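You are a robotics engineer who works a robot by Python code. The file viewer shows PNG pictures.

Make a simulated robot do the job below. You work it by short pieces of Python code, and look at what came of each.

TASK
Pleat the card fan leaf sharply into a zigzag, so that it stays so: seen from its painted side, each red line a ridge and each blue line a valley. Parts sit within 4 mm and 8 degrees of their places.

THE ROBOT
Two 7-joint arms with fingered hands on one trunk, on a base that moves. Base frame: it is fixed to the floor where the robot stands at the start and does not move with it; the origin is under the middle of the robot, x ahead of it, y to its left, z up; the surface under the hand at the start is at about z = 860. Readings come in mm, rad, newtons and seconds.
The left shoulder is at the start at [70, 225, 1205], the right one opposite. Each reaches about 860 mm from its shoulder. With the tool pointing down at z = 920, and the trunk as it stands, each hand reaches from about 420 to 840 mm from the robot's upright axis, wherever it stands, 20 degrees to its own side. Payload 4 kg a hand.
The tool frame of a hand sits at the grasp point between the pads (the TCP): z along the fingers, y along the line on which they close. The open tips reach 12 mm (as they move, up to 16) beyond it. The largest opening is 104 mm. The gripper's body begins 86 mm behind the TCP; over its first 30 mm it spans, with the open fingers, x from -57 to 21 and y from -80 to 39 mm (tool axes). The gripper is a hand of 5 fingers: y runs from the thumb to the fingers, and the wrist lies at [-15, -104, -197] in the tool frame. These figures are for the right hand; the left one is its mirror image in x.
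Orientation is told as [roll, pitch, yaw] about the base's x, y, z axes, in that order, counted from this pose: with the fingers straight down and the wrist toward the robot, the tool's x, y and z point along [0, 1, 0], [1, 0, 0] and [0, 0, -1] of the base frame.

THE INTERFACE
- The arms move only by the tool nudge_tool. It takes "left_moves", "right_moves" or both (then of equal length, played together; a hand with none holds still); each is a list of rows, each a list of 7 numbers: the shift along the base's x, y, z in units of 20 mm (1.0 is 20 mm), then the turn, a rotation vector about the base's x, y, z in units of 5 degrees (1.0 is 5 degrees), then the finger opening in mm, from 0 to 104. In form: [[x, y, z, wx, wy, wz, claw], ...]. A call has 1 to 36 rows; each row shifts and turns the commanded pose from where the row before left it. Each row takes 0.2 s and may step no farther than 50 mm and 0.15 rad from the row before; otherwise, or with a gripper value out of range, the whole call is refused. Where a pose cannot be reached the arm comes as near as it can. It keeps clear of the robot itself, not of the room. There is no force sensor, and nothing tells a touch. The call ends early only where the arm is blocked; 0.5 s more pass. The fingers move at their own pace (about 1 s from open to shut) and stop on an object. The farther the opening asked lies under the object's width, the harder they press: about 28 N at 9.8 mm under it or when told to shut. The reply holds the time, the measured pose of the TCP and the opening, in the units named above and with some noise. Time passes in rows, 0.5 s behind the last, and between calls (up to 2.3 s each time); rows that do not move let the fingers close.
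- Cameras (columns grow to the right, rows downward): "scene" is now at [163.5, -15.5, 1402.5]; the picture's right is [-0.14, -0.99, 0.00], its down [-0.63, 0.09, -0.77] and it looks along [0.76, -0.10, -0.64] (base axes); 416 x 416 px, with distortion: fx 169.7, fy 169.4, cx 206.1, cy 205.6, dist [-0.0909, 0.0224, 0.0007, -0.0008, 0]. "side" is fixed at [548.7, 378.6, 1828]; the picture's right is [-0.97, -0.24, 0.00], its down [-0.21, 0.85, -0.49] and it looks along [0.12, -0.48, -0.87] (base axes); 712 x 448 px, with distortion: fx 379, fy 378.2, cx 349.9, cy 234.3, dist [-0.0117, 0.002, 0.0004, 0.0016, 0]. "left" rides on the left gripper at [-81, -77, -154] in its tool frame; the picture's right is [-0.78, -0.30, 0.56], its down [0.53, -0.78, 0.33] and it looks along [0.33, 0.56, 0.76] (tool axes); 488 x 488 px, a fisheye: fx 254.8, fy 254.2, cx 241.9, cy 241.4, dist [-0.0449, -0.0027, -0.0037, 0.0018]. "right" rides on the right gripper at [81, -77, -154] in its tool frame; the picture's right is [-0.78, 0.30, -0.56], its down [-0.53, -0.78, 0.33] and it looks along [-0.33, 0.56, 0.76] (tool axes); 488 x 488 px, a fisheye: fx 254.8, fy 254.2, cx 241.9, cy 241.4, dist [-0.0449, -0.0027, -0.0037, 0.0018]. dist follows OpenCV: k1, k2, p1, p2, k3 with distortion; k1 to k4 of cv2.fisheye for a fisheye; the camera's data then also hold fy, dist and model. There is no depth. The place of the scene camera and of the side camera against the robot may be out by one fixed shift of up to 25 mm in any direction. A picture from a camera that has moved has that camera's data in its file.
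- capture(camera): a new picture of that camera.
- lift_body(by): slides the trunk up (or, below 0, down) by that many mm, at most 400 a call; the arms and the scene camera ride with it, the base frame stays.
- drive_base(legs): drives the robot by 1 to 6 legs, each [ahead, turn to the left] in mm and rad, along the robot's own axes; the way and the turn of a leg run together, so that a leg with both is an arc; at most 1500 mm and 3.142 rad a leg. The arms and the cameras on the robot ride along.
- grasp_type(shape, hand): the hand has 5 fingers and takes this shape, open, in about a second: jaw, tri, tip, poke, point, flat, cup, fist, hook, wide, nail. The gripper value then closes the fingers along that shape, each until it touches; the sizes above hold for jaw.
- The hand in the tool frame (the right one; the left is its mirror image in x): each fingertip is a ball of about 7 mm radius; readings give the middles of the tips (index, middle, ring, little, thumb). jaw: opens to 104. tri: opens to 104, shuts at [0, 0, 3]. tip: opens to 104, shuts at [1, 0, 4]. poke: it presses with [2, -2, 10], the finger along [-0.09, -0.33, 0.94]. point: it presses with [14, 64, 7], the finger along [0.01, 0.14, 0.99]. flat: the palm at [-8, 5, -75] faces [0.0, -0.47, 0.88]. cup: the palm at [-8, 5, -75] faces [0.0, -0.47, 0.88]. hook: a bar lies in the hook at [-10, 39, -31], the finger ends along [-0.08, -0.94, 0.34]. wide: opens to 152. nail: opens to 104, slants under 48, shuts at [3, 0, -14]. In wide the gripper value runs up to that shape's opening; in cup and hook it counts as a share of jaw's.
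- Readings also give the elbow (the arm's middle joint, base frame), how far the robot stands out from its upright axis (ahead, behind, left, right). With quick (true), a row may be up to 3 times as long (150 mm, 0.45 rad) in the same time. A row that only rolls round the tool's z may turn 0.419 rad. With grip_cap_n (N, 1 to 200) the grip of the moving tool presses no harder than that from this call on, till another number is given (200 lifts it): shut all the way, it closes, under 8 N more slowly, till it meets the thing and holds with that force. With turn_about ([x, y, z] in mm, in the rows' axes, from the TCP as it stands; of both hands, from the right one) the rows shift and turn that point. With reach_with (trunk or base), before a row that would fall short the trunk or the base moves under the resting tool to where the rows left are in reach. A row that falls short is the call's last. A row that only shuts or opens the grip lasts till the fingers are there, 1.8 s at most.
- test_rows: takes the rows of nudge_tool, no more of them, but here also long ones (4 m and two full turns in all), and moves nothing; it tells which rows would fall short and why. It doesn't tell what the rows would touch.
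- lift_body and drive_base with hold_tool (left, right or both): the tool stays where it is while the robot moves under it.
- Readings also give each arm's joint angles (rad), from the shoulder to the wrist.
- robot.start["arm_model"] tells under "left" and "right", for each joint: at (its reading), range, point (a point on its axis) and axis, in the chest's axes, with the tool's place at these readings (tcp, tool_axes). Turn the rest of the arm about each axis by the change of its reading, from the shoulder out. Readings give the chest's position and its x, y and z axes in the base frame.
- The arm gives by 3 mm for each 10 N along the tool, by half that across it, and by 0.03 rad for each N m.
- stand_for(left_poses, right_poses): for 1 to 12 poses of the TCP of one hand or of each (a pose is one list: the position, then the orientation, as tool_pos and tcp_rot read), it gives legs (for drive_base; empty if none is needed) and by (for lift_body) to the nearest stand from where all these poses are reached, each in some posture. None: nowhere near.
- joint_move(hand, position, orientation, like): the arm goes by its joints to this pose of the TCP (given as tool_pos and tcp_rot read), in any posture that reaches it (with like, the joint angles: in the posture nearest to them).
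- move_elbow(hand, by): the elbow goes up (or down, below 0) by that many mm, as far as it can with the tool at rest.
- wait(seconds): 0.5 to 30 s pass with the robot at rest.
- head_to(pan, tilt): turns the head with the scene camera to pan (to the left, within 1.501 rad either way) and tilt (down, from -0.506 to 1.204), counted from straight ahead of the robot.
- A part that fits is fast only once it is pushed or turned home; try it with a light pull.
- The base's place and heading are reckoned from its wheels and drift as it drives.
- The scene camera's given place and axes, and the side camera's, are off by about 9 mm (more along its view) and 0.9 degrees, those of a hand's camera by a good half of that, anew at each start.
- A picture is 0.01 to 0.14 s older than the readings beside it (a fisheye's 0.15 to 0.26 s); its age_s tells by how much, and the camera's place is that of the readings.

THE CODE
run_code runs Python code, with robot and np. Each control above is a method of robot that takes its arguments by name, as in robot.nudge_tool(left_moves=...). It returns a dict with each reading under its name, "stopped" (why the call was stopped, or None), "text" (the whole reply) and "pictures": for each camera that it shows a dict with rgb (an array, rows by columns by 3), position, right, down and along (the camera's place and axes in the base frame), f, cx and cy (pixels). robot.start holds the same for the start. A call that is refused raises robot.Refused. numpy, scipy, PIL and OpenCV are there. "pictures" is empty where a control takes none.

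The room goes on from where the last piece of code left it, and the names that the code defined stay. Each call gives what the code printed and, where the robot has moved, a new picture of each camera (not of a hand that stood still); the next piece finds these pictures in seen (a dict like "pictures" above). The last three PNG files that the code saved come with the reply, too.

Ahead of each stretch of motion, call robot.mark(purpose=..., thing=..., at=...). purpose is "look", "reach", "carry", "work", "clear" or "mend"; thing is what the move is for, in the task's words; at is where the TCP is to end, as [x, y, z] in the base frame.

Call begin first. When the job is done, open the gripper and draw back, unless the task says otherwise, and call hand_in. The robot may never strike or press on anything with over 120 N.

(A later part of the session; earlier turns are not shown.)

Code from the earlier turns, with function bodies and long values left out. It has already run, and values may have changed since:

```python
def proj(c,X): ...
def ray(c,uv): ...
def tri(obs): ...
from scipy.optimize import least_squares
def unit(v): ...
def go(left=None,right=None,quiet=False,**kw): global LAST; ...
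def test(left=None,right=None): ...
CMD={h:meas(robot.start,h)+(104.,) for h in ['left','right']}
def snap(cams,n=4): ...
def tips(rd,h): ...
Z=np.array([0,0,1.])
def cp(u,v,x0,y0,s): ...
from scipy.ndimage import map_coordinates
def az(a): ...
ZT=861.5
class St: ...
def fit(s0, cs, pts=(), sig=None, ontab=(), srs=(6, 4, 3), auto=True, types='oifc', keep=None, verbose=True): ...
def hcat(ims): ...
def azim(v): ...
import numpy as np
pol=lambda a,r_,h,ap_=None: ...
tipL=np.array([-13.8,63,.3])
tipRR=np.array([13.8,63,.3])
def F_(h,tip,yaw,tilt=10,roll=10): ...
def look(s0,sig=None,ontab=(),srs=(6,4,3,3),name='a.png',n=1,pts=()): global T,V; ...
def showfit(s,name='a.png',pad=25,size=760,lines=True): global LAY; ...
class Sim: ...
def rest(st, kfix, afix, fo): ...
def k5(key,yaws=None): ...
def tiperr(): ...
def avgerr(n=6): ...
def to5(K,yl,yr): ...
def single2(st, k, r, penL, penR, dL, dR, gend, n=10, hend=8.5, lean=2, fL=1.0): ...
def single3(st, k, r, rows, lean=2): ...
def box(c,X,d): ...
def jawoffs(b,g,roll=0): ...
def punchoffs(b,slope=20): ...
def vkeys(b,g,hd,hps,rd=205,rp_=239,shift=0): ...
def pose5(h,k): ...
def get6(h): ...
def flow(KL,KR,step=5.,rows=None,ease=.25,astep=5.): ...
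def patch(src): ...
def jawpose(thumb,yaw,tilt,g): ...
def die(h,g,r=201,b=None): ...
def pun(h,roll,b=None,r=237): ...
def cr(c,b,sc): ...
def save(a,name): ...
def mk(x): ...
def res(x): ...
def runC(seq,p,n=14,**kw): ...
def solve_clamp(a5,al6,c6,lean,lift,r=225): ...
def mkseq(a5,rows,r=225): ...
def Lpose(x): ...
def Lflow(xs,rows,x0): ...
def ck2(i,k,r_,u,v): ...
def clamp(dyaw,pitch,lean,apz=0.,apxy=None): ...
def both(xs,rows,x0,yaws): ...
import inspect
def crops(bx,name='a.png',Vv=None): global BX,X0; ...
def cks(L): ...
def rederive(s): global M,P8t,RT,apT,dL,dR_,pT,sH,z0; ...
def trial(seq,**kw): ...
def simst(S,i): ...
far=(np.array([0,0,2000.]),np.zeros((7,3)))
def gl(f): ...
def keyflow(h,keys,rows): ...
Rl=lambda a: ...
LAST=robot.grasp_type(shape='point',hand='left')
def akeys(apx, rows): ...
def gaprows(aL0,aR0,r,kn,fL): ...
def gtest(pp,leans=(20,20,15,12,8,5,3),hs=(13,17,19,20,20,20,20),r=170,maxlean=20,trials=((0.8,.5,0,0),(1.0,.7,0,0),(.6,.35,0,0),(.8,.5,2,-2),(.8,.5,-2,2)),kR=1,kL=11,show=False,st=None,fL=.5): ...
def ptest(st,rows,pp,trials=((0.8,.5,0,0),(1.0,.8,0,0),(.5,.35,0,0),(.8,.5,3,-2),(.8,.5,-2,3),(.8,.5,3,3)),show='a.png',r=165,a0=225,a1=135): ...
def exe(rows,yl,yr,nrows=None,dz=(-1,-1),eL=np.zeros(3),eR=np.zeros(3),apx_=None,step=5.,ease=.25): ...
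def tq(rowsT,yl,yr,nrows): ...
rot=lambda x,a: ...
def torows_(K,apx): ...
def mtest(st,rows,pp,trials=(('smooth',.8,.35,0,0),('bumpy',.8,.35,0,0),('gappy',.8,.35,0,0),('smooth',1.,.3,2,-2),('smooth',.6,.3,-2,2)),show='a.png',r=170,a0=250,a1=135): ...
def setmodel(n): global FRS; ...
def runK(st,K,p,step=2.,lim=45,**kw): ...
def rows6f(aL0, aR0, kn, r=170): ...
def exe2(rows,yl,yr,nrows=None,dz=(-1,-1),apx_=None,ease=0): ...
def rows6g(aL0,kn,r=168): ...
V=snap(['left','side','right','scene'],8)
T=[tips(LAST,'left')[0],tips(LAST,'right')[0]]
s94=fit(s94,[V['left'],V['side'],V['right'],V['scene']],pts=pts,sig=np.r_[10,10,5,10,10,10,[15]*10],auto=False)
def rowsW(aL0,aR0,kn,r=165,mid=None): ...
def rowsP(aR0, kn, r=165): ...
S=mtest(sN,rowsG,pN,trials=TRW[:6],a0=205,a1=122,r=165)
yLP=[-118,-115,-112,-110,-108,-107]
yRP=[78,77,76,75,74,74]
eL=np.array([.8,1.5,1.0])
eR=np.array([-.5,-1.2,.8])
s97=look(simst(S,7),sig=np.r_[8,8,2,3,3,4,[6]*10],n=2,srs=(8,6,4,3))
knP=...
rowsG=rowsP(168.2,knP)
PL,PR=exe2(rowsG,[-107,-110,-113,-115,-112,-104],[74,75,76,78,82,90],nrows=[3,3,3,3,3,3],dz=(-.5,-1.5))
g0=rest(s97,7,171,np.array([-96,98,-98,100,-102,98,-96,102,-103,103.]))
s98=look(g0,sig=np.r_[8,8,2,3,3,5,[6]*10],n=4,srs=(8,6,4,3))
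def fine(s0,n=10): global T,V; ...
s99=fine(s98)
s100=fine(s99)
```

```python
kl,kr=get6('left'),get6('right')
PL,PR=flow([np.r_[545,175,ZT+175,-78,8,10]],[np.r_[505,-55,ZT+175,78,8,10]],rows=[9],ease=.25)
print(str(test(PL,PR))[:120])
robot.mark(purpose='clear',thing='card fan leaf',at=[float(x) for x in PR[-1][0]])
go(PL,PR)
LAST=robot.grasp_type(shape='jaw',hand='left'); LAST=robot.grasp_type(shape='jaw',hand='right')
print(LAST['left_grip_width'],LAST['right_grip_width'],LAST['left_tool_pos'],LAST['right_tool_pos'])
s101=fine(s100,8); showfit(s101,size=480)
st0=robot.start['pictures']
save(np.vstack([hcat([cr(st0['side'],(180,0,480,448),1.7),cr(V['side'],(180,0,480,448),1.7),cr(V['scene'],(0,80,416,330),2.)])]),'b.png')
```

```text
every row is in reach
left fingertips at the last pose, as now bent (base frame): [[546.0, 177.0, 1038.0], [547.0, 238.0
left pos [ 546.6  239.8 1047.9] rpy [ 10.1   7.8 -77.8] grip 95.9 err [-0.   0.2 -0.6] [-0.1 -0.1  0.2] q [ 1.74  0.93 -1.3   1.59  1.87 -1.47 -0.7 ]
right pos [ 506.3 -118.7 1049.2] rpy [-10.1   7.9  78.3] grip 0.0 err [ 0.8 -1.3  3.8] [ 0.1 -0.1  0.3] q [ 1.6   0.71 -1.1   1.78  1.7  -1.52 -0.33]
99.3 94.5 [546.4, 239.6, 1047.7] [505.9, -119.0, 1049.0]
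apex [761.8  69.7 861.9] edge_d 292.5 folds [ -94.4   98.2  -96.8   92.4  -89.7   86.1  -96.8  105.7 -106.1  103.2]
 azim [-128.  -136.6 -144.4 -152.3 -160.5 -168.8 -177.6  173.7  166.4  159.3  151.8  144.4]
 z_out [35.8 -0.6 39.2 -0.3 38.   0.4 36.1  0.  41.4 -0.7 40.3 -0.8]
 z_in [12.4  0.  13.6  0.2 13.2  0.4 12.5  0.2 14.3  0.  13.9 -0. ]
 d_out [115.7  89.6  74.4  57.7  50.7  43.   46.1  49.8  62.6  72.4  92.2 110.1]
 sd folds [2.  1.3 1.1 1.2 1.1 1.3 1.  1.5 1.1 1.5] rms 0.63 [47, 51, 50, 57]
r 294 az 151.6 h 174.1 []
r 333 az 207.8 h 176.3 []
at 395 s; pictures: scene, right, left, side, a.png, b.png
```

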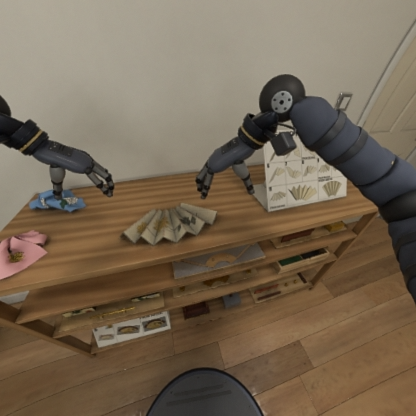

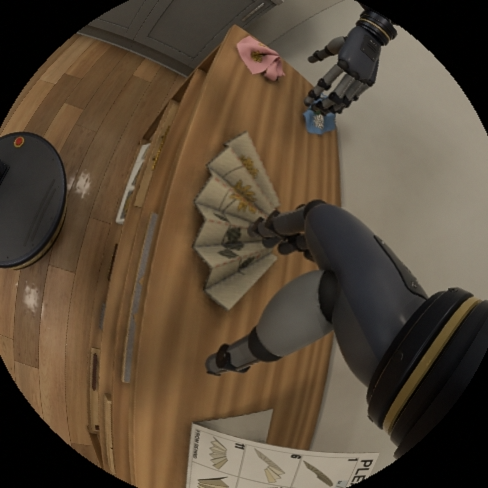

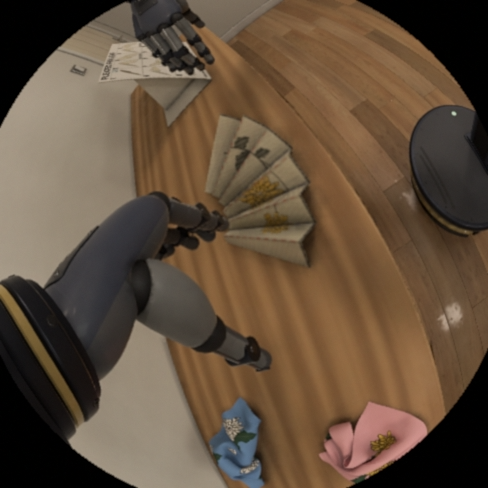

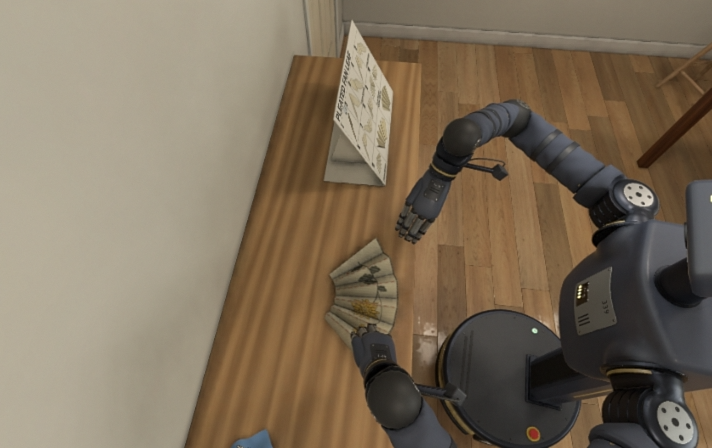

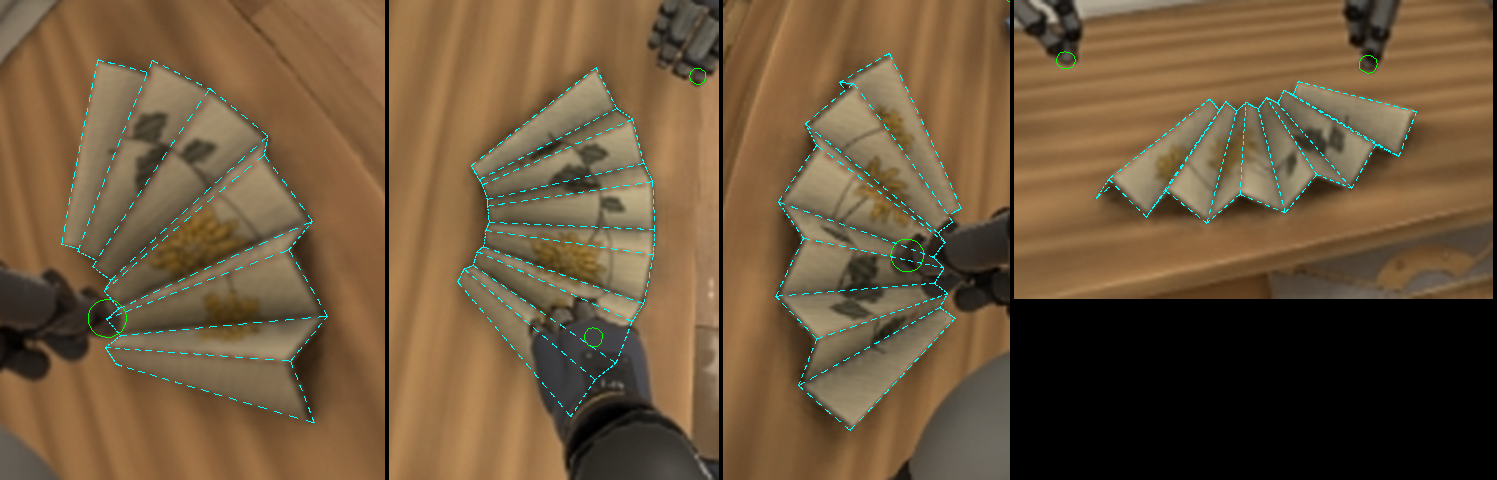

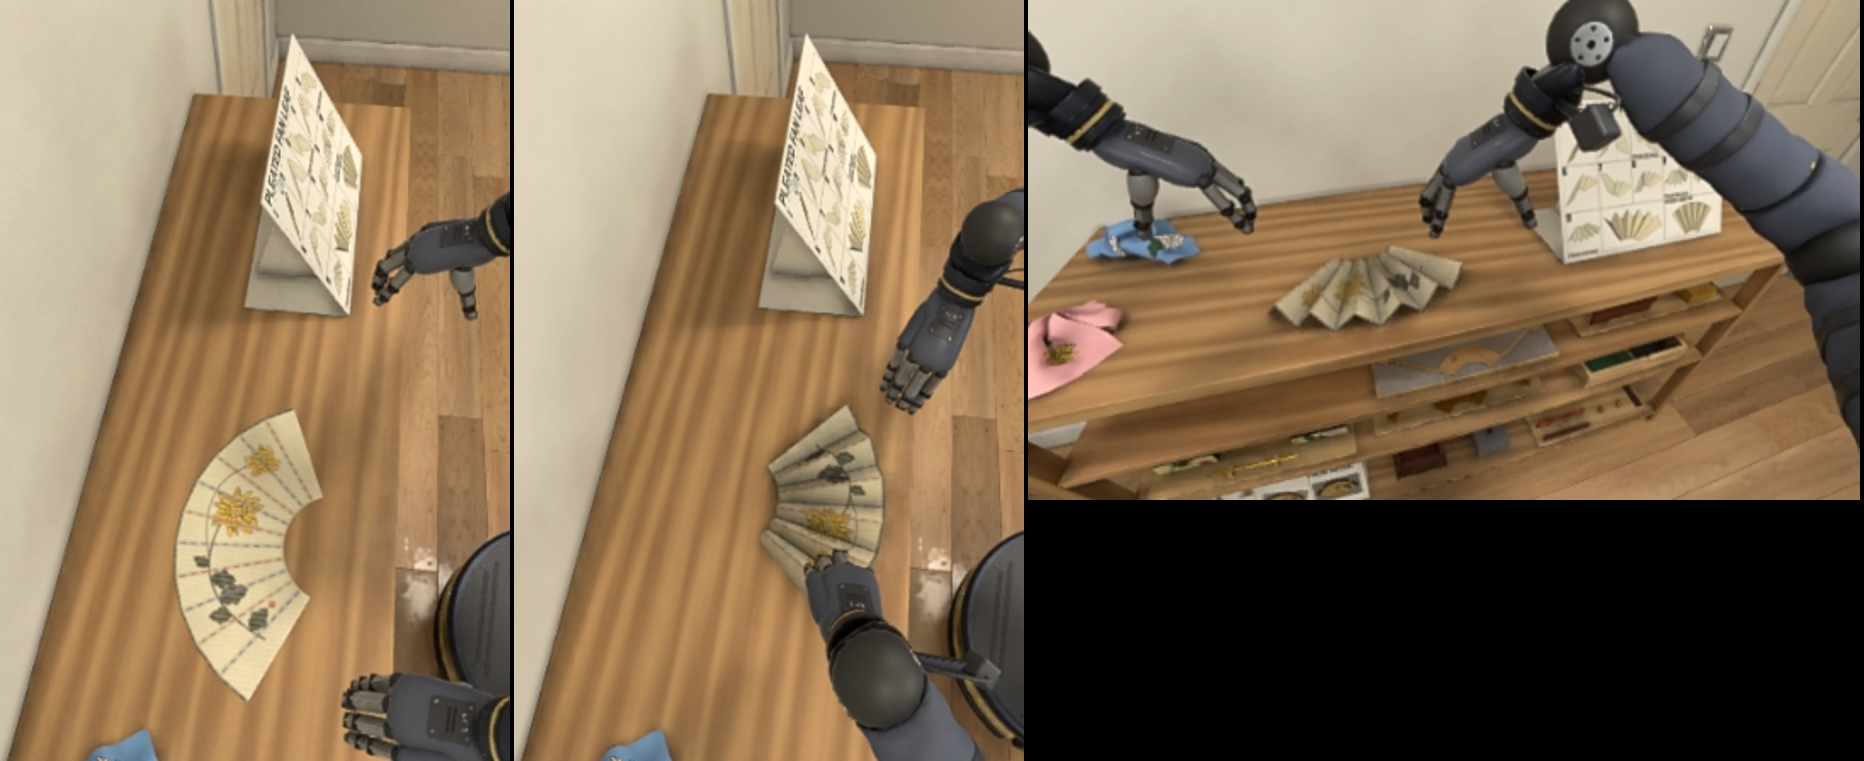

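```python
Vc=snap(['scene','right'],16)
a_=cr(st0['scene'],(0,0,416,416),2) ; 
im=cr(Vc['scene'],(255,120,355,220),8); im=np.clip(im/1.3,0,255).astype(np.uint8)
im2=np.rot90(cr(Vc['right'],(180,410,390,488),4),1); im2=np.clip(im2/1.3,0,255).astype(np.uint8)
save(hcat([a_[:800,:800],im,np.ascontiguousarray(im2[:800])]),'a.png')
```

```text
at 403 s; pictures: a.png
```

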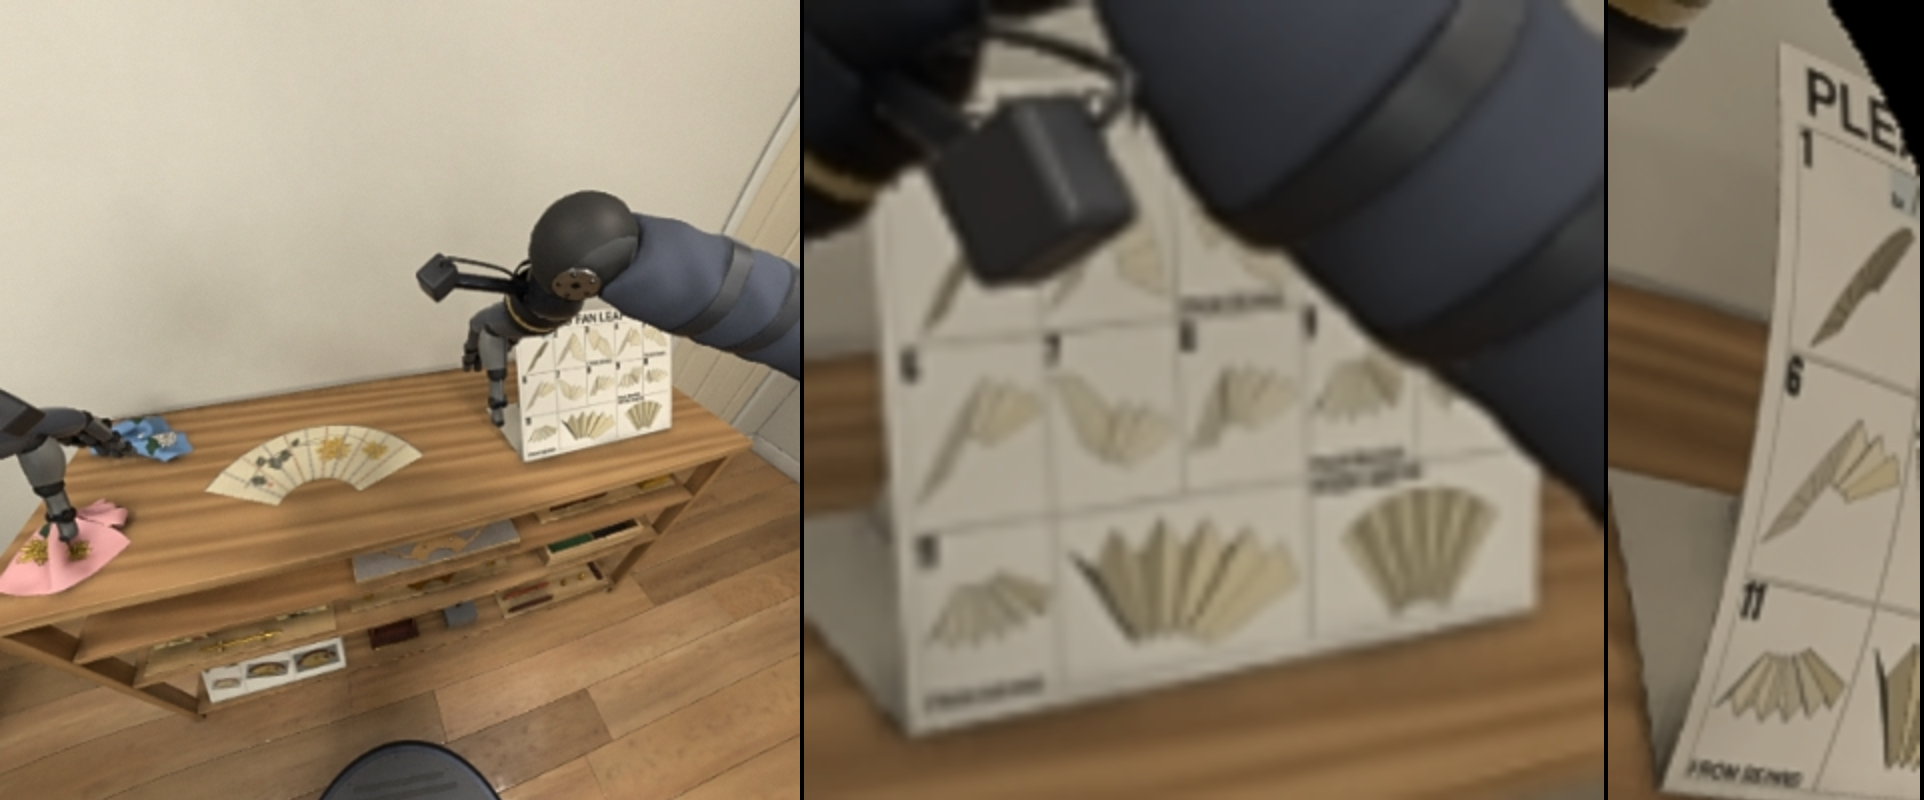

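```python
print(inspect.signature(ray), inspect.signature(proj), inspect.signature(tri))
cs=s94.C[3]; cd=s101.C[1]
save(hcat([cr(cs,(250,115,360,225),7),cr(cd,(320,10,410,195),4.2)]),'a.png')
```

```text
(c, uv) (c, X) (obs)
at 403 s; pictures: a.png
```

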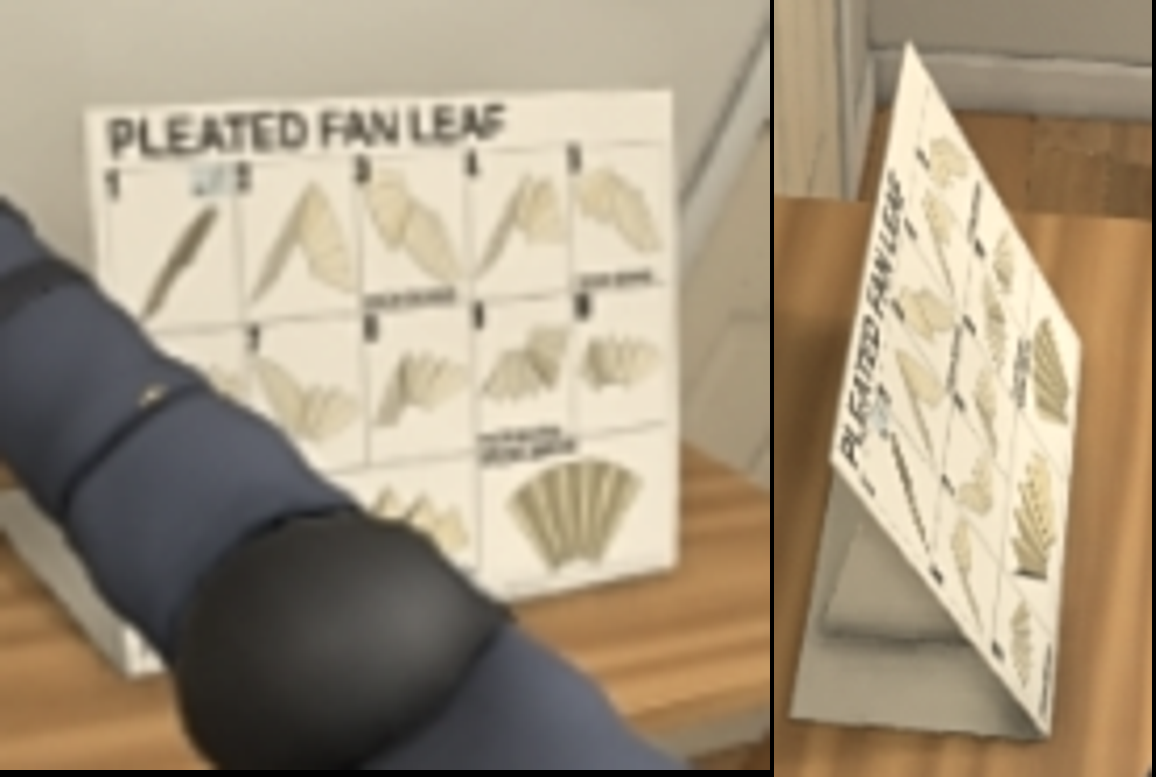

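```python
cS=[cp(u,v,250,115,7) for u,v in [(84,107),(671,89),(677,568),(130,678)]]
cD=[cp(u-774,v,320,10,4.2) for u,v in [(831,462),(909,38),(1081,340),(1048,737)]]
def tri2(c1,u1,c2,u2):
    f_=lambda X:np.r_[np.ravel(proj(c1,X[None]))[:2]-u1,np.ravel(proj(c2,X[None]))[:2]-u2]
    r_=least_squares(f_,np.array([600.,-450,1000])); return r_.x,np.abs(r_.fun).max()
Cn=[tri2(cs,np.array(a),cd,np.array(b)) for a,b in zip(cS,cD)]
for X_,e_ in Cn: print(np.round(X_),round(e_,1))
Cq=np.array([c[0] for c in Cn]); Wc=(np.linalg.norm(Cq[1]-Cq[0])+np.linalg.norm(Cq[2]-Cq[3]))/2; Hc=(np.linalg.norm(Cq[3]-Cq[0])+np.linalg.norm(Cq[2]-Cq[1]))/2; print(Wc,Hc)
def rect(c,x0,x1,y0,y1,sc):
    xs_,ys_=np.meshgrid(np.arange(x0*Wc*sc,x1*Wc*sc)/sc/Wc,np.arange(y0*Hc*sc,y1*Hc*sc)/sc/Hc)
    P_=((1-xs_)*(1-ys_))[...,None]*Cq[0]+(xs_*(1-ys_))[...,None]*Cq[1]+(xs_*ys_)[...,None]*Cq[2]+((1-xs_)*ys_)[...,None]*Cq[3]
    uv=np.array(proj(c,P_.reshape(-1,3))).reshape(-1,np.array(proj(c,P_.reshape(-1,3))).shape[-1])[:,:2]
    return np.clip(np.stack([map_coordinates(c['rgb'][...,i].astype(float),[uv[:,1],uv[:,0]],order=3).reshape(xs_.shape) for i in range(3)],-1),0,255).astype(np.uint8)
c2=dict(s101.C[3]); c2['rgb']=Vc['scene']['rgb']
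save(hcat([rect(c2,.55,1,.62,1,5),rect(cd,.55,1,.62,1,5)]),'a.png')
```

```text
[ 770. -307. 1126.] 0.1
[ 827. -729. 1127.] 1.2
[ 678. -753.  863.] 0.9
[ 621. -331.  862.] 0.3
425.71669189841884 303.86638855589104
at 403 s; pictures: a.png
```

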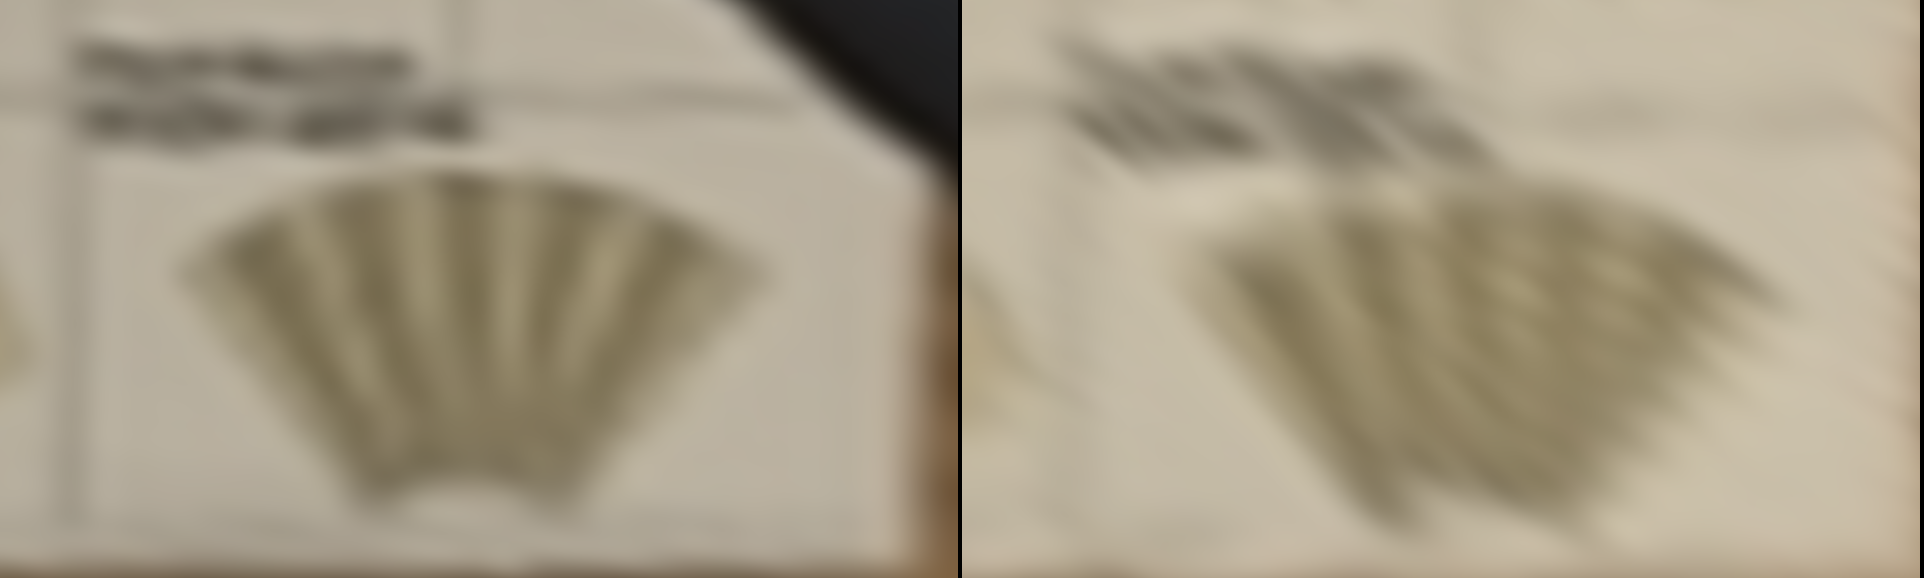

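```python
pN=np.array([95,98,97,94,92,90,98,105,104,101.])
g0=rest(s101,7,173.7,np.array([-95,98,-96,93,-91,88,-98,106,-104,101.])); g0=St(np.r_[g0.ap[:2],ZT+.3],g0.R,g0.fo,g0.kref)
setmodel('cone'); S0=Sim(g0,(far,far),p=pN.copy(),mut=.3)
for i in range(15): S0.step((far,far),1)
sN=S0.st(); ap=apx=np.r_[sN.ap[:2],ZT]; aN=[azim(e)%360 for e in sN.M()[1]]; print(np.round(sN.fo),np.round(aN,1))
TRX=(('cone',.8,.35,0,0),('thin',1.,.5,0,0),('fat',.5,.35,0,0),('thin',.5,.2,2,-1.5),('thin',.6,.35,-2,2),('cone',.35,.35,0,0))
r11=180
knW=[(250,12,14,20,0),(220,13,15,20,0),(190,14,16,20,2),(160,16,17,18,4),(125,18,18,14,4),(92,19,19,10,4),(64,19,19,6,3),(44,19,19,2,2),(26,19,19,0,0)]
rowsG=rowsW(aN[11]-1,aN[0]+3.5,knW,r=r11,mid=185)
S=mtest(sN,rowsG,pN,trials=TRX,a0=245,a1=132,r=r11)
```

```text
[ -94.   98.  -97.   93.  -92.   89.  -98.  104. -104.  101.] [231.6 223.  215.2 207.3 199.1 190.9 182.4 173.9 166.5 159.2 151.6 143.9]
cone set 104 104 104 104 104 104 104 104 104 104 up 5 Fmax 10 ap [-14. -50.   6.]
thin set 104 104 104 104 104 104 104 104 104 104 up 6 Fmax 9 ap [ -8. -40.   2.]
fat set 104 104 104 104 104 104 104 104 104 101 up 25 Fmax 9 ap [-35. -24.   3.]
thin set 95 98 97 94 92 90 98 104 104 101 up 2 Fmax 0 ap [-112.  -23.   -0.]
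thin set 104 104 104 104 104 104 104 104 104 104 up 7 Fmax 9 ap [-16. -30.   4.]
cone set 95 98 97 94 92 90 98 104 104 101 up 6 Fmax 1 ap [-122.  -69.   -0.]
at 403 s; pictures: a.png
```

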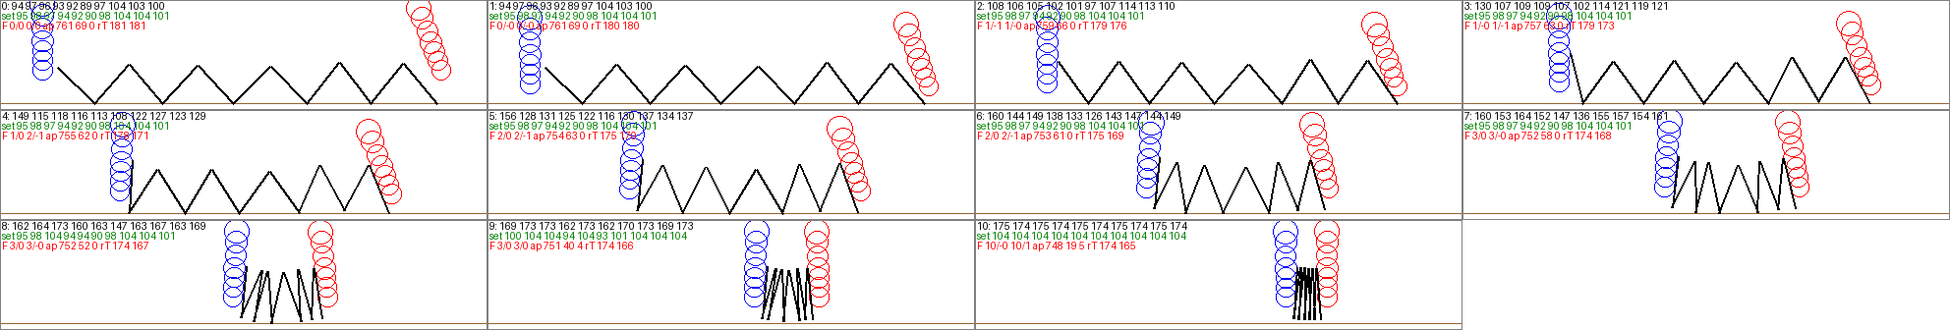

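```python
TRX=(('cone',.8,.35,0,0),('fat',.5,.35,0,0),('thin',.5,.25,1,-1),('thin',.4,.35,0,0),('thin',1.,.5,-2,2))
for nm,r11,knW in [('C',182,[(252,14,14,25,3),(222,15,15,25,4),(192,17,17,24,7),(160,19,18,22,10),(125,20,19,17,10),(92,20,19,12,8),(64,19,19,6,4),(44,19,19,1,1),(27,19,19,-3,-3)]),
               ('D',182,[(252,11,14,15,0),(222,12,15,15,0),(192,13,16,15,0),(160,15,17,14,2),(125,17,18,11,3),(92,19,19,8,3),(64,19,19,4,2),(44,19,19,1,0),(27,19,19,-3,-3)])]:
    rowsG=rowsW(aN[11]-1,aN[0]+3.5,knW,r=r11,mid=186); print(nm)
    S=mtest(sN,rowsG,pN,trials=TRX,a0=245,a1=132,r=r11,show='a.png' if nm=='C' else 'b.png')
```

```text
C
cone set 104 104 104 104 104 104 104 104 104 104 up 4 Fmax 9 ap [-12. -43.   0.]
fat set 104 104 104 104 104 104 104 104 104 101 up 19 Fmax 8 ap [-28. -29.   4.]
thin set 95 98 97 94 92 90 98 104 104 99 up 9 Fmax 1 ap [-122.  -75.   -0.]
thin set 95 98 97 94 92 90 98 104 104 101 up 52 Fmax 5 ap [-96. -24.  -1.]
thin set 104 104 104 104 104 104 104 104 104 104 up 4 Fmax 7 ap [ -7. -27.   1.]
D
cone set 104 104 104 104 104 104 104 104 104 104 up 6 Fmax 9 ap [-13. -52.   2.]
fat set 104 104 104 104 104 104 104 104 104 101 up 25 Fmax 8 ap [-36. -28.   4.]
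thin set 95 98 97 94 92 90 98 104 104 101 up 47 Fmax 4 ap [-83. -17.  -0.]
thin set 95 98 97 94 92 90 98 104 104 101 up 48 Fmax 4 ap [-79. -20.  -0.]
thin set 104 104 104 104 104 104 104 104 104 104 up 7 Fmax 9 ap [ -7. -27.   1.]
at 403 s; pictures: a.png, b.png
```

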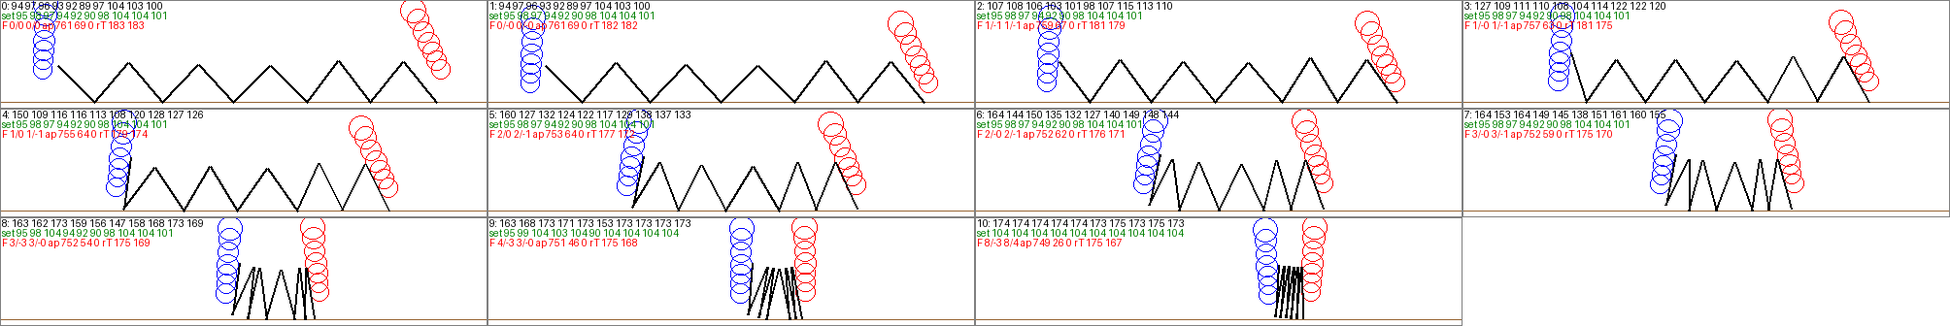

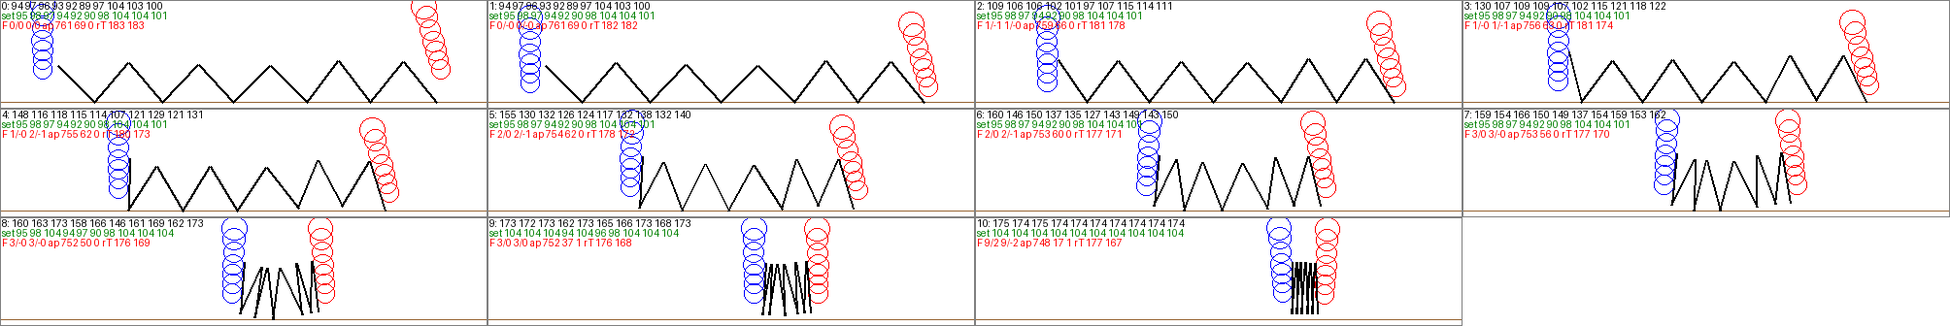

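```python
def orient(h,yaw,face,radial,lean,out=8.):
    u=unit(Z+np.tan(np.radians(lean))*az(face)+np.tan(np.radians(out))*az(radial)); ax=unit(np.array([0.01*(1 if h=='right' else -1),.14,.99]))
    return least_squares(lambda x:-F_(h,np.zeros(3),yaw,x[0],x[1])[1]@ax-u,[8+lean,out]).x
def exe3(rows,yl,yr,nrows=None,dz=(-.5,-1.5),apx_=None,ease=0):
    a_=ap if apx_ is None else apx_; KL=[];KR=[]
    for x,y1,y2 in zip(rows,yl,yr):
        KL.append(np.r_[pol(x[1],x[0],x[2]+dz[0],a_)-eL,y1,orient('left',y1,x[1]+90,x[1],x[3])])
        KR.append(np.r_[pol(x[5],x[4],x[6]+dz[1],a_)-eR,y2,orient('right',y2,x[5]-90,x[5],x[7],10.)])
    return flow(KL,KR,rows=nrows,ease=ease)
ap=apx=np.r_[s101.ap[:2],ZT]
knW=[(256,12,14,20,2),(222,13,15,20,2),(190,15,16,20,4),(160,17,17,19,6),(125,18,18,15,6),(92,19,19,10,5),(64,19,19,5,2),(44,19,19,0,-1),(28,19,19,-4,-4)]
rowsG=rowsW(143.2,236.3,knW,r=182,mid=187)
rowsG=[(x[0]+6,)+tuple(x[1:]) for x in rowsG]
for x in rowsG: print(np.round(x,1))
eL=np.array([.8,1.2,1.5]); eR=np.array([.3,-.8,1.])
sv=dict(CMD); CMD['left']=(CMD['left'][0],CMD['left'][1],0.); CMD['right']=(CMD['right'][0],CMD['right'][1],0.)
appr=[(196,143,80,16,190,234,85,3),(188,143.2,36,20,182,236.3,42,2),rowsG[1]]
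PL,PR=exe3(appr,[-104,-114,-115],[100,108,108],nrows=[6,3,3])
CMD['left'],CMD['right']=PL[-1],PR[-1]
yLW=[-115,-113,-110,-106,-101,-96,-91,-88,-85]; yRW=[108,108,108,107,105,103,101,100,99]
PL2,PR2=exe3(rowsG[2:],yLW,yRW,nrows=[1,3,3,3,3,3,3,2,3]); CMD.update(sv)
print(str(test([(a,b,104.) for a,b,c in PL+PL2],[(a,b,104.) for a,b,c in PR+PR2]))[:400])
```

```text
[188.  143.2  24.   20.  182.  236.3  24.    2. ]
[188.  143.2  12.   20.  182.  236.3  14.    2. ]
[188.  149.1  12.   20.  182.  229.6  14.    2. ]
[188.  154.1  13.   20.  182.  223.9  15.    2. ]
[188.  158.8  15.   20.  182.  218.6  16.    4. ]
[188.  163.2  17.   19.  182.  213.6  17.    6. ]
[188.  168.3  18.   15.  182.  207.7  18.    6. ]
[188.  173.2  19.   10.  182.  202.2  19.    5. ]
[188.  177.3  19.    5.  182.  197.5  19.    2. ]
[188.  180.3  19.    0.  182.  194.1  19.   -1. ]
[188.  182.6  19.   -4.  182.  191.4  19.   -4. ]
every row is in reach
left fingertips at the last pose, as now bent (base frame): [[583.0, 66.0, 879.0], [599.0, 67.0, 880.0], [616.0, 68.0, 886.0], [626.0, 73.0, 907.0], [578.0, 183.0, 888.0]]
right fingertips at the last pose, as now bent (base frame): [[593.0, 30.0, 878.0], [609.0, 34.0, 880.0], [625.0, 38.0, 887.0], [636.0, 37.0, 908.0], [617.0, -84.0, 888.0]]
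at 405 s; pictures: scene, side
```

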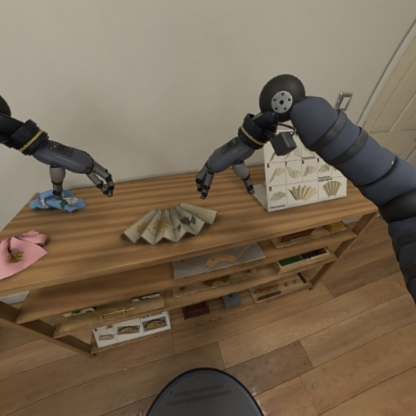

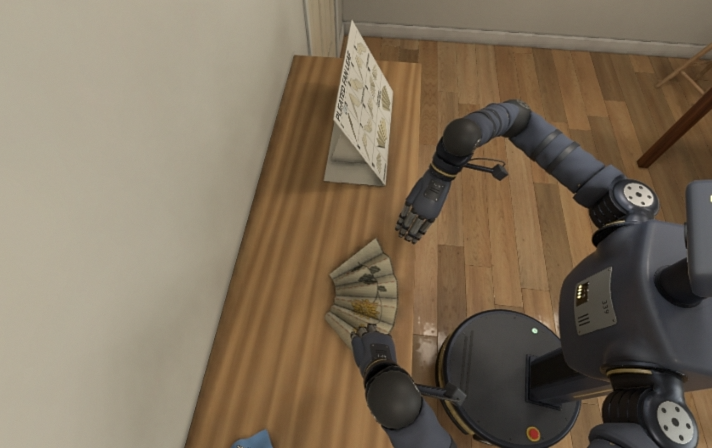

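```python
robot.mark(purpose='reach',thing='card fan leaf',at=[float(x) for x in PR[-1][0]])
LAST=robot.grasp_type(shape='point',hand='left'); LAST=robot.grasp_type(shape='point',hand='right')
CMD['left']=(CMD['left'][0],CMD['left'][1],0.); CMD['right']=(CMD['right'][0],CMD['right'][1],0.)
PL,PR=exe3(appr,[-104,-114,-115],[100,108,108],nrows=[7,3,3])
go(PL,PR); tiperr()
s102=look(s101,sig=np.r_[5,5,2,3,3,3,[6]*10],n=3)
```

```text
left pos [647.7 227.8 902.6] rpy [  12.1   26.1 -114.8] grip 0.0 err [ 0.5  1.3 -0.3] [-0.2  0.1  0.2] q [ 1.56  0.59 -1.44  1.16  1.68 -1.48 -1.55]
right pos [ 693.3 -135.6  878.5] rpy [ -9.9   3.4 108.1] grip 0.0 err [ 0.3 -0.4  1.6] [ 0.1 -0.1  0.1] q [ 1.46  0.2  -1.1   0.44  1.72 -1.57 -1.73]
tip err {'left': [5.3, 5.7, 0.3], 'right': [0.5, 0.0, -1.3]} dist 271.5
apex [762.5  68.8 861.3] edge_d 293.1 folds [ -93.5   98.8  -99.6   93.5  -90.2   86.   -96.4  110.5 -106.6  104. ]
 azim [-128.5 -137.1 -145.  -152.6 -160.6 -169.  -177.7  173.5  166.3  159.9  151.9  145.3]
 z_out [35.2 -1.5 37.6 -3.  35.9 -1.7 34.4 -1.2 40.4 -4.  34.8 -8.9]
 z_in [11.8 -0.6 12.6 -1.2 12.1 -0.7 11.5 -0.6 13.6 -1.5 11.7 -3.2]
 d_out [114.8  89.2  73.6  57.9  50.9  43.5  46.5  50.6  63.3  71.7  92.1 108.4]
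 sd folds [1.3 1.3 1.6 1.9 2.2 1.9 2.2 1.8 2.3 5.3] rms 0.66 [18, 57, 24]
r 189 az 141.2 h 10.3 []
r 181 az 235.8 h 10.2 []
at 412 s; pictures: scene, right, left, side, a.png
```

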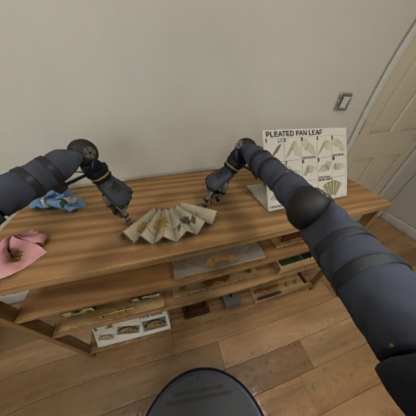

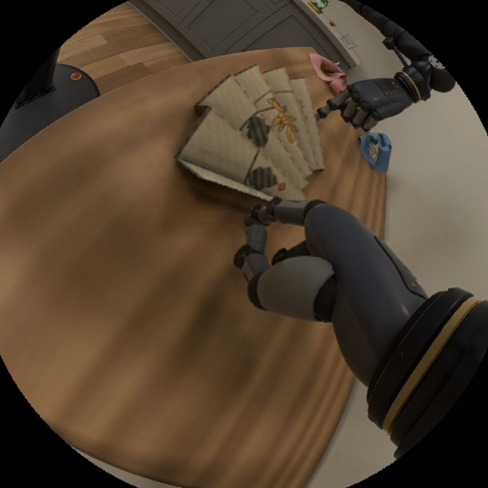

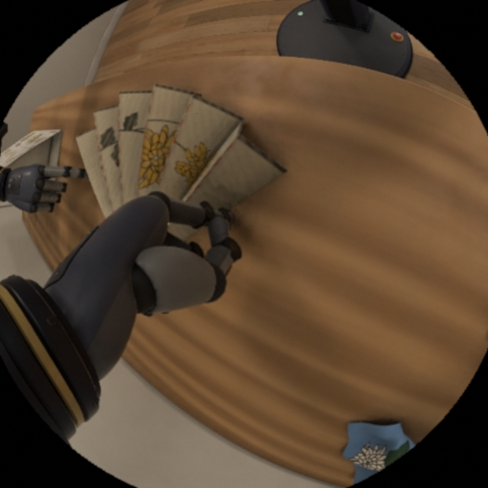

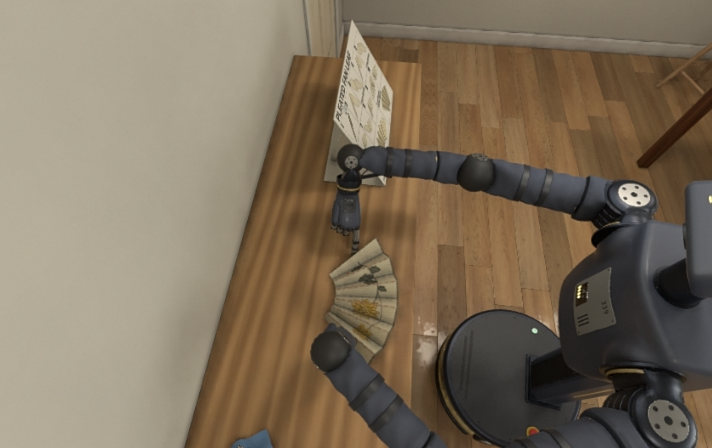

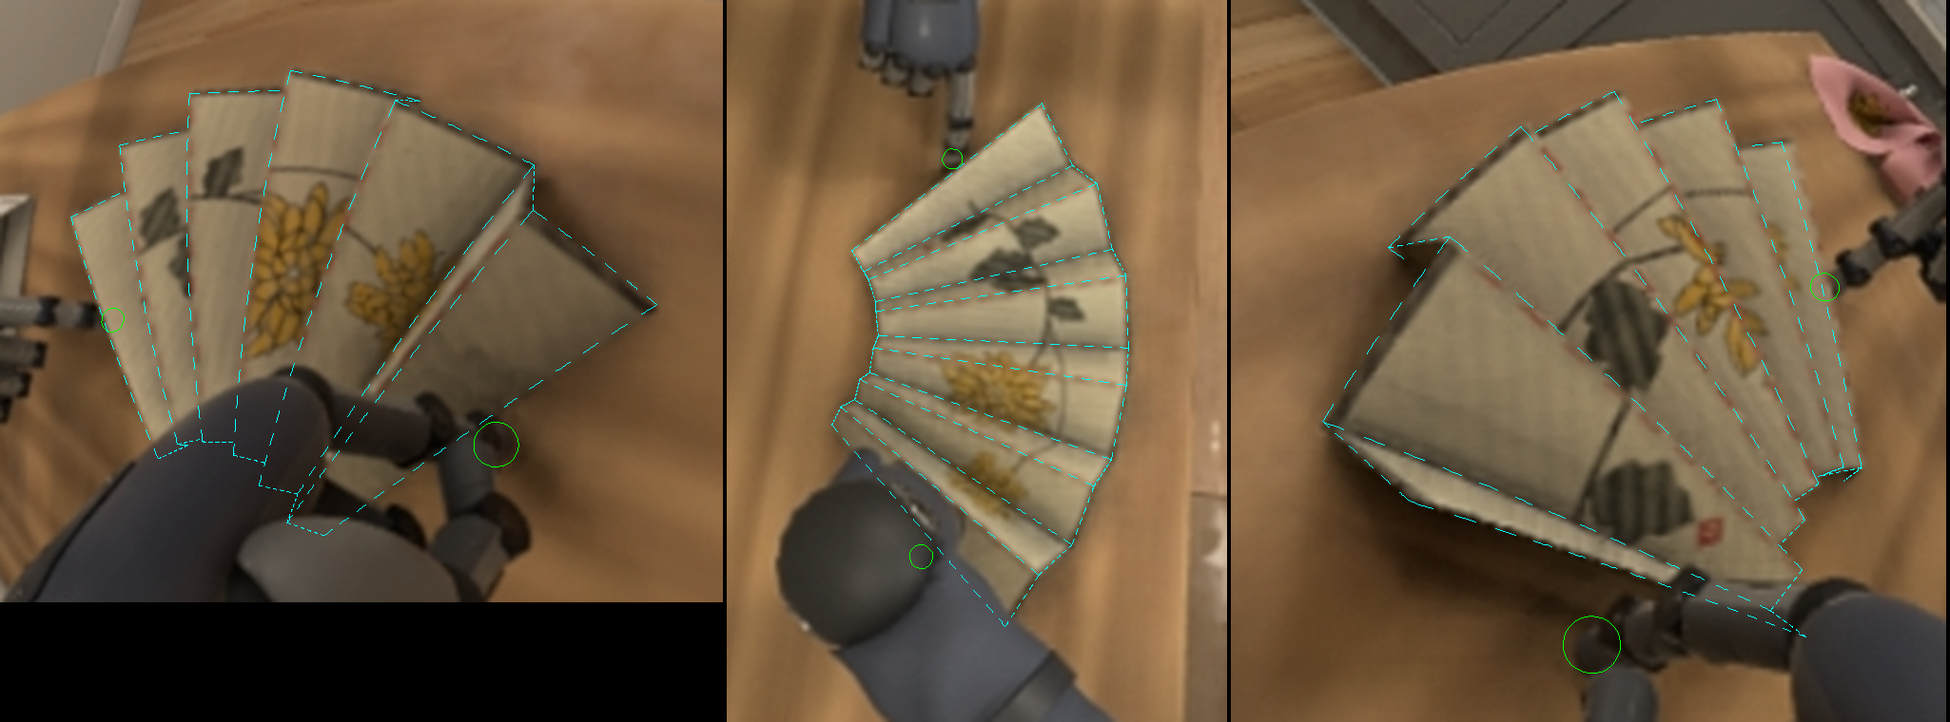

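```python
print(LAST['left_fingertips'],LAST['left_grip_width'],LAST['left_shape']); print(LAST['right_fingertips']); print(tipL,tipRR, CMD['left'][2])
print(LAST['stopped'])
Vh=snap(['left','scene','right'],6)
save(hcat([cr(Vh['left'],(140,170,270,300),5),cr(s98.V['left'],(140,170,270,300),5),cr(Vh['scene'],(90,165,150,245),8)]),'a.png')
```

```text
[[-12.7, 59.0, 2.8], [9.7, -7.1, -56.8], [25.2, -9.1, -62.7], [36.7, -9.7, -66.9], [-17.4, 31.6, -27.1]] 0.0 point
[[14.1, 62.4, 0.7], [-10.2, -7.5, -57.1], [-24.8, -9.7, -63.3], [-37.0, -9.2, -67.6], [17.5, 31.2, -26.7]]
[-13.8  63.    0.3] [13.8 63.   0.3] 0.0
None
at 412 s; pictures: a.png
```

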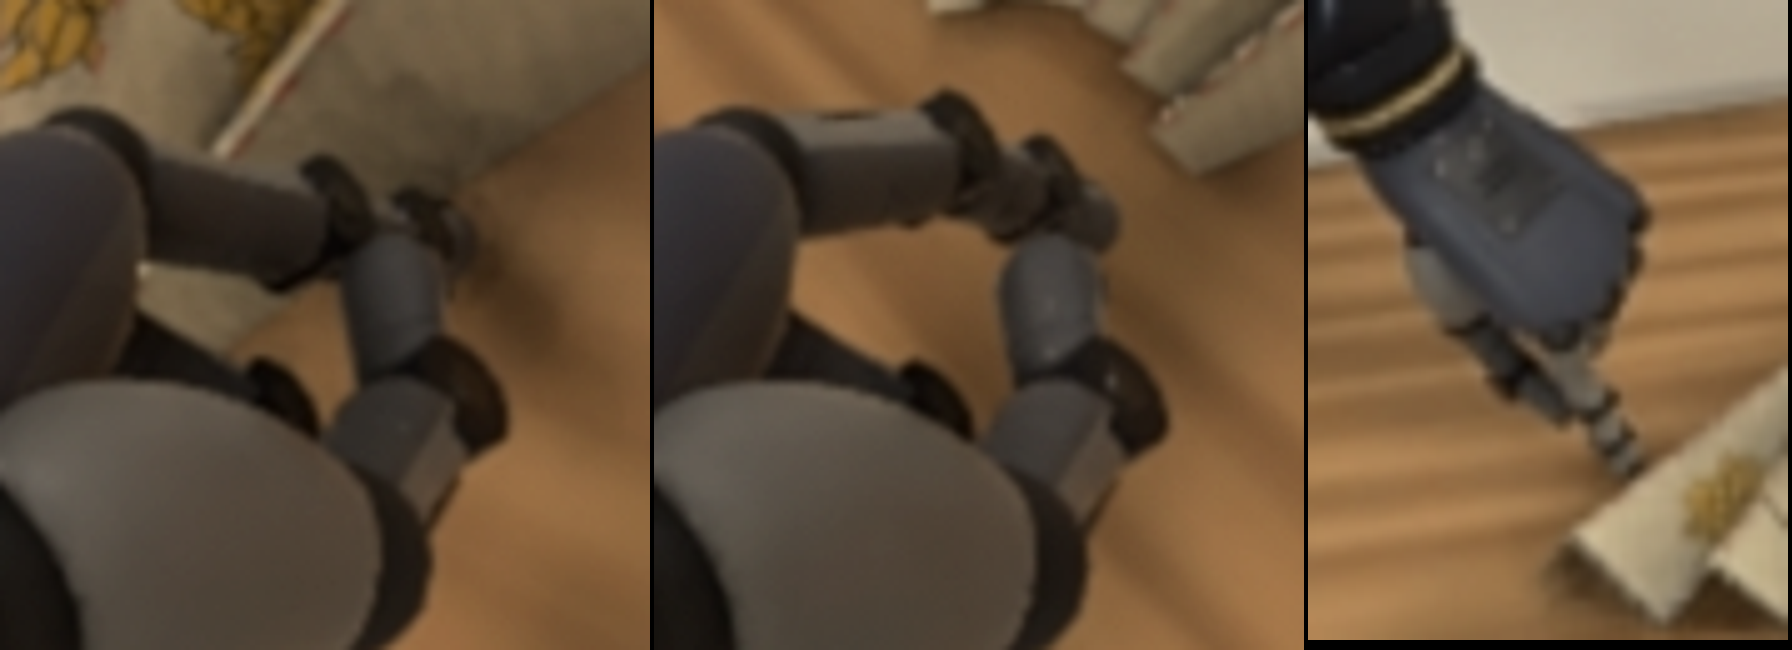

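```python
for i in range(2):
    LAST=robot.wait(seconds=.5); print(LAST['left_fingertips'][0],LAST['left_fingertips'][4],LAST['left_grip_width'],np.round(tips(LAST,'left')[0]-Z*ZT,1))
Vh=snap(['left','right'],6)
save(hcat([cr(Vh['left'],(140,170,270,300),5),cr(Vh['right'],(295,60,425,160),7)]),'a.png')
```

```text
[-12.7, 59.0, 2.8] [-17.4, 31.6, -27.1] 0.0 [615.8 186.7  10.6]
[-12.7, 59.0, 2.8] [-17.4, 31.6, -27.1] 0.0 [615.8 186.6  10.7]
at 413 s; pictures: scene, side, a.png
```

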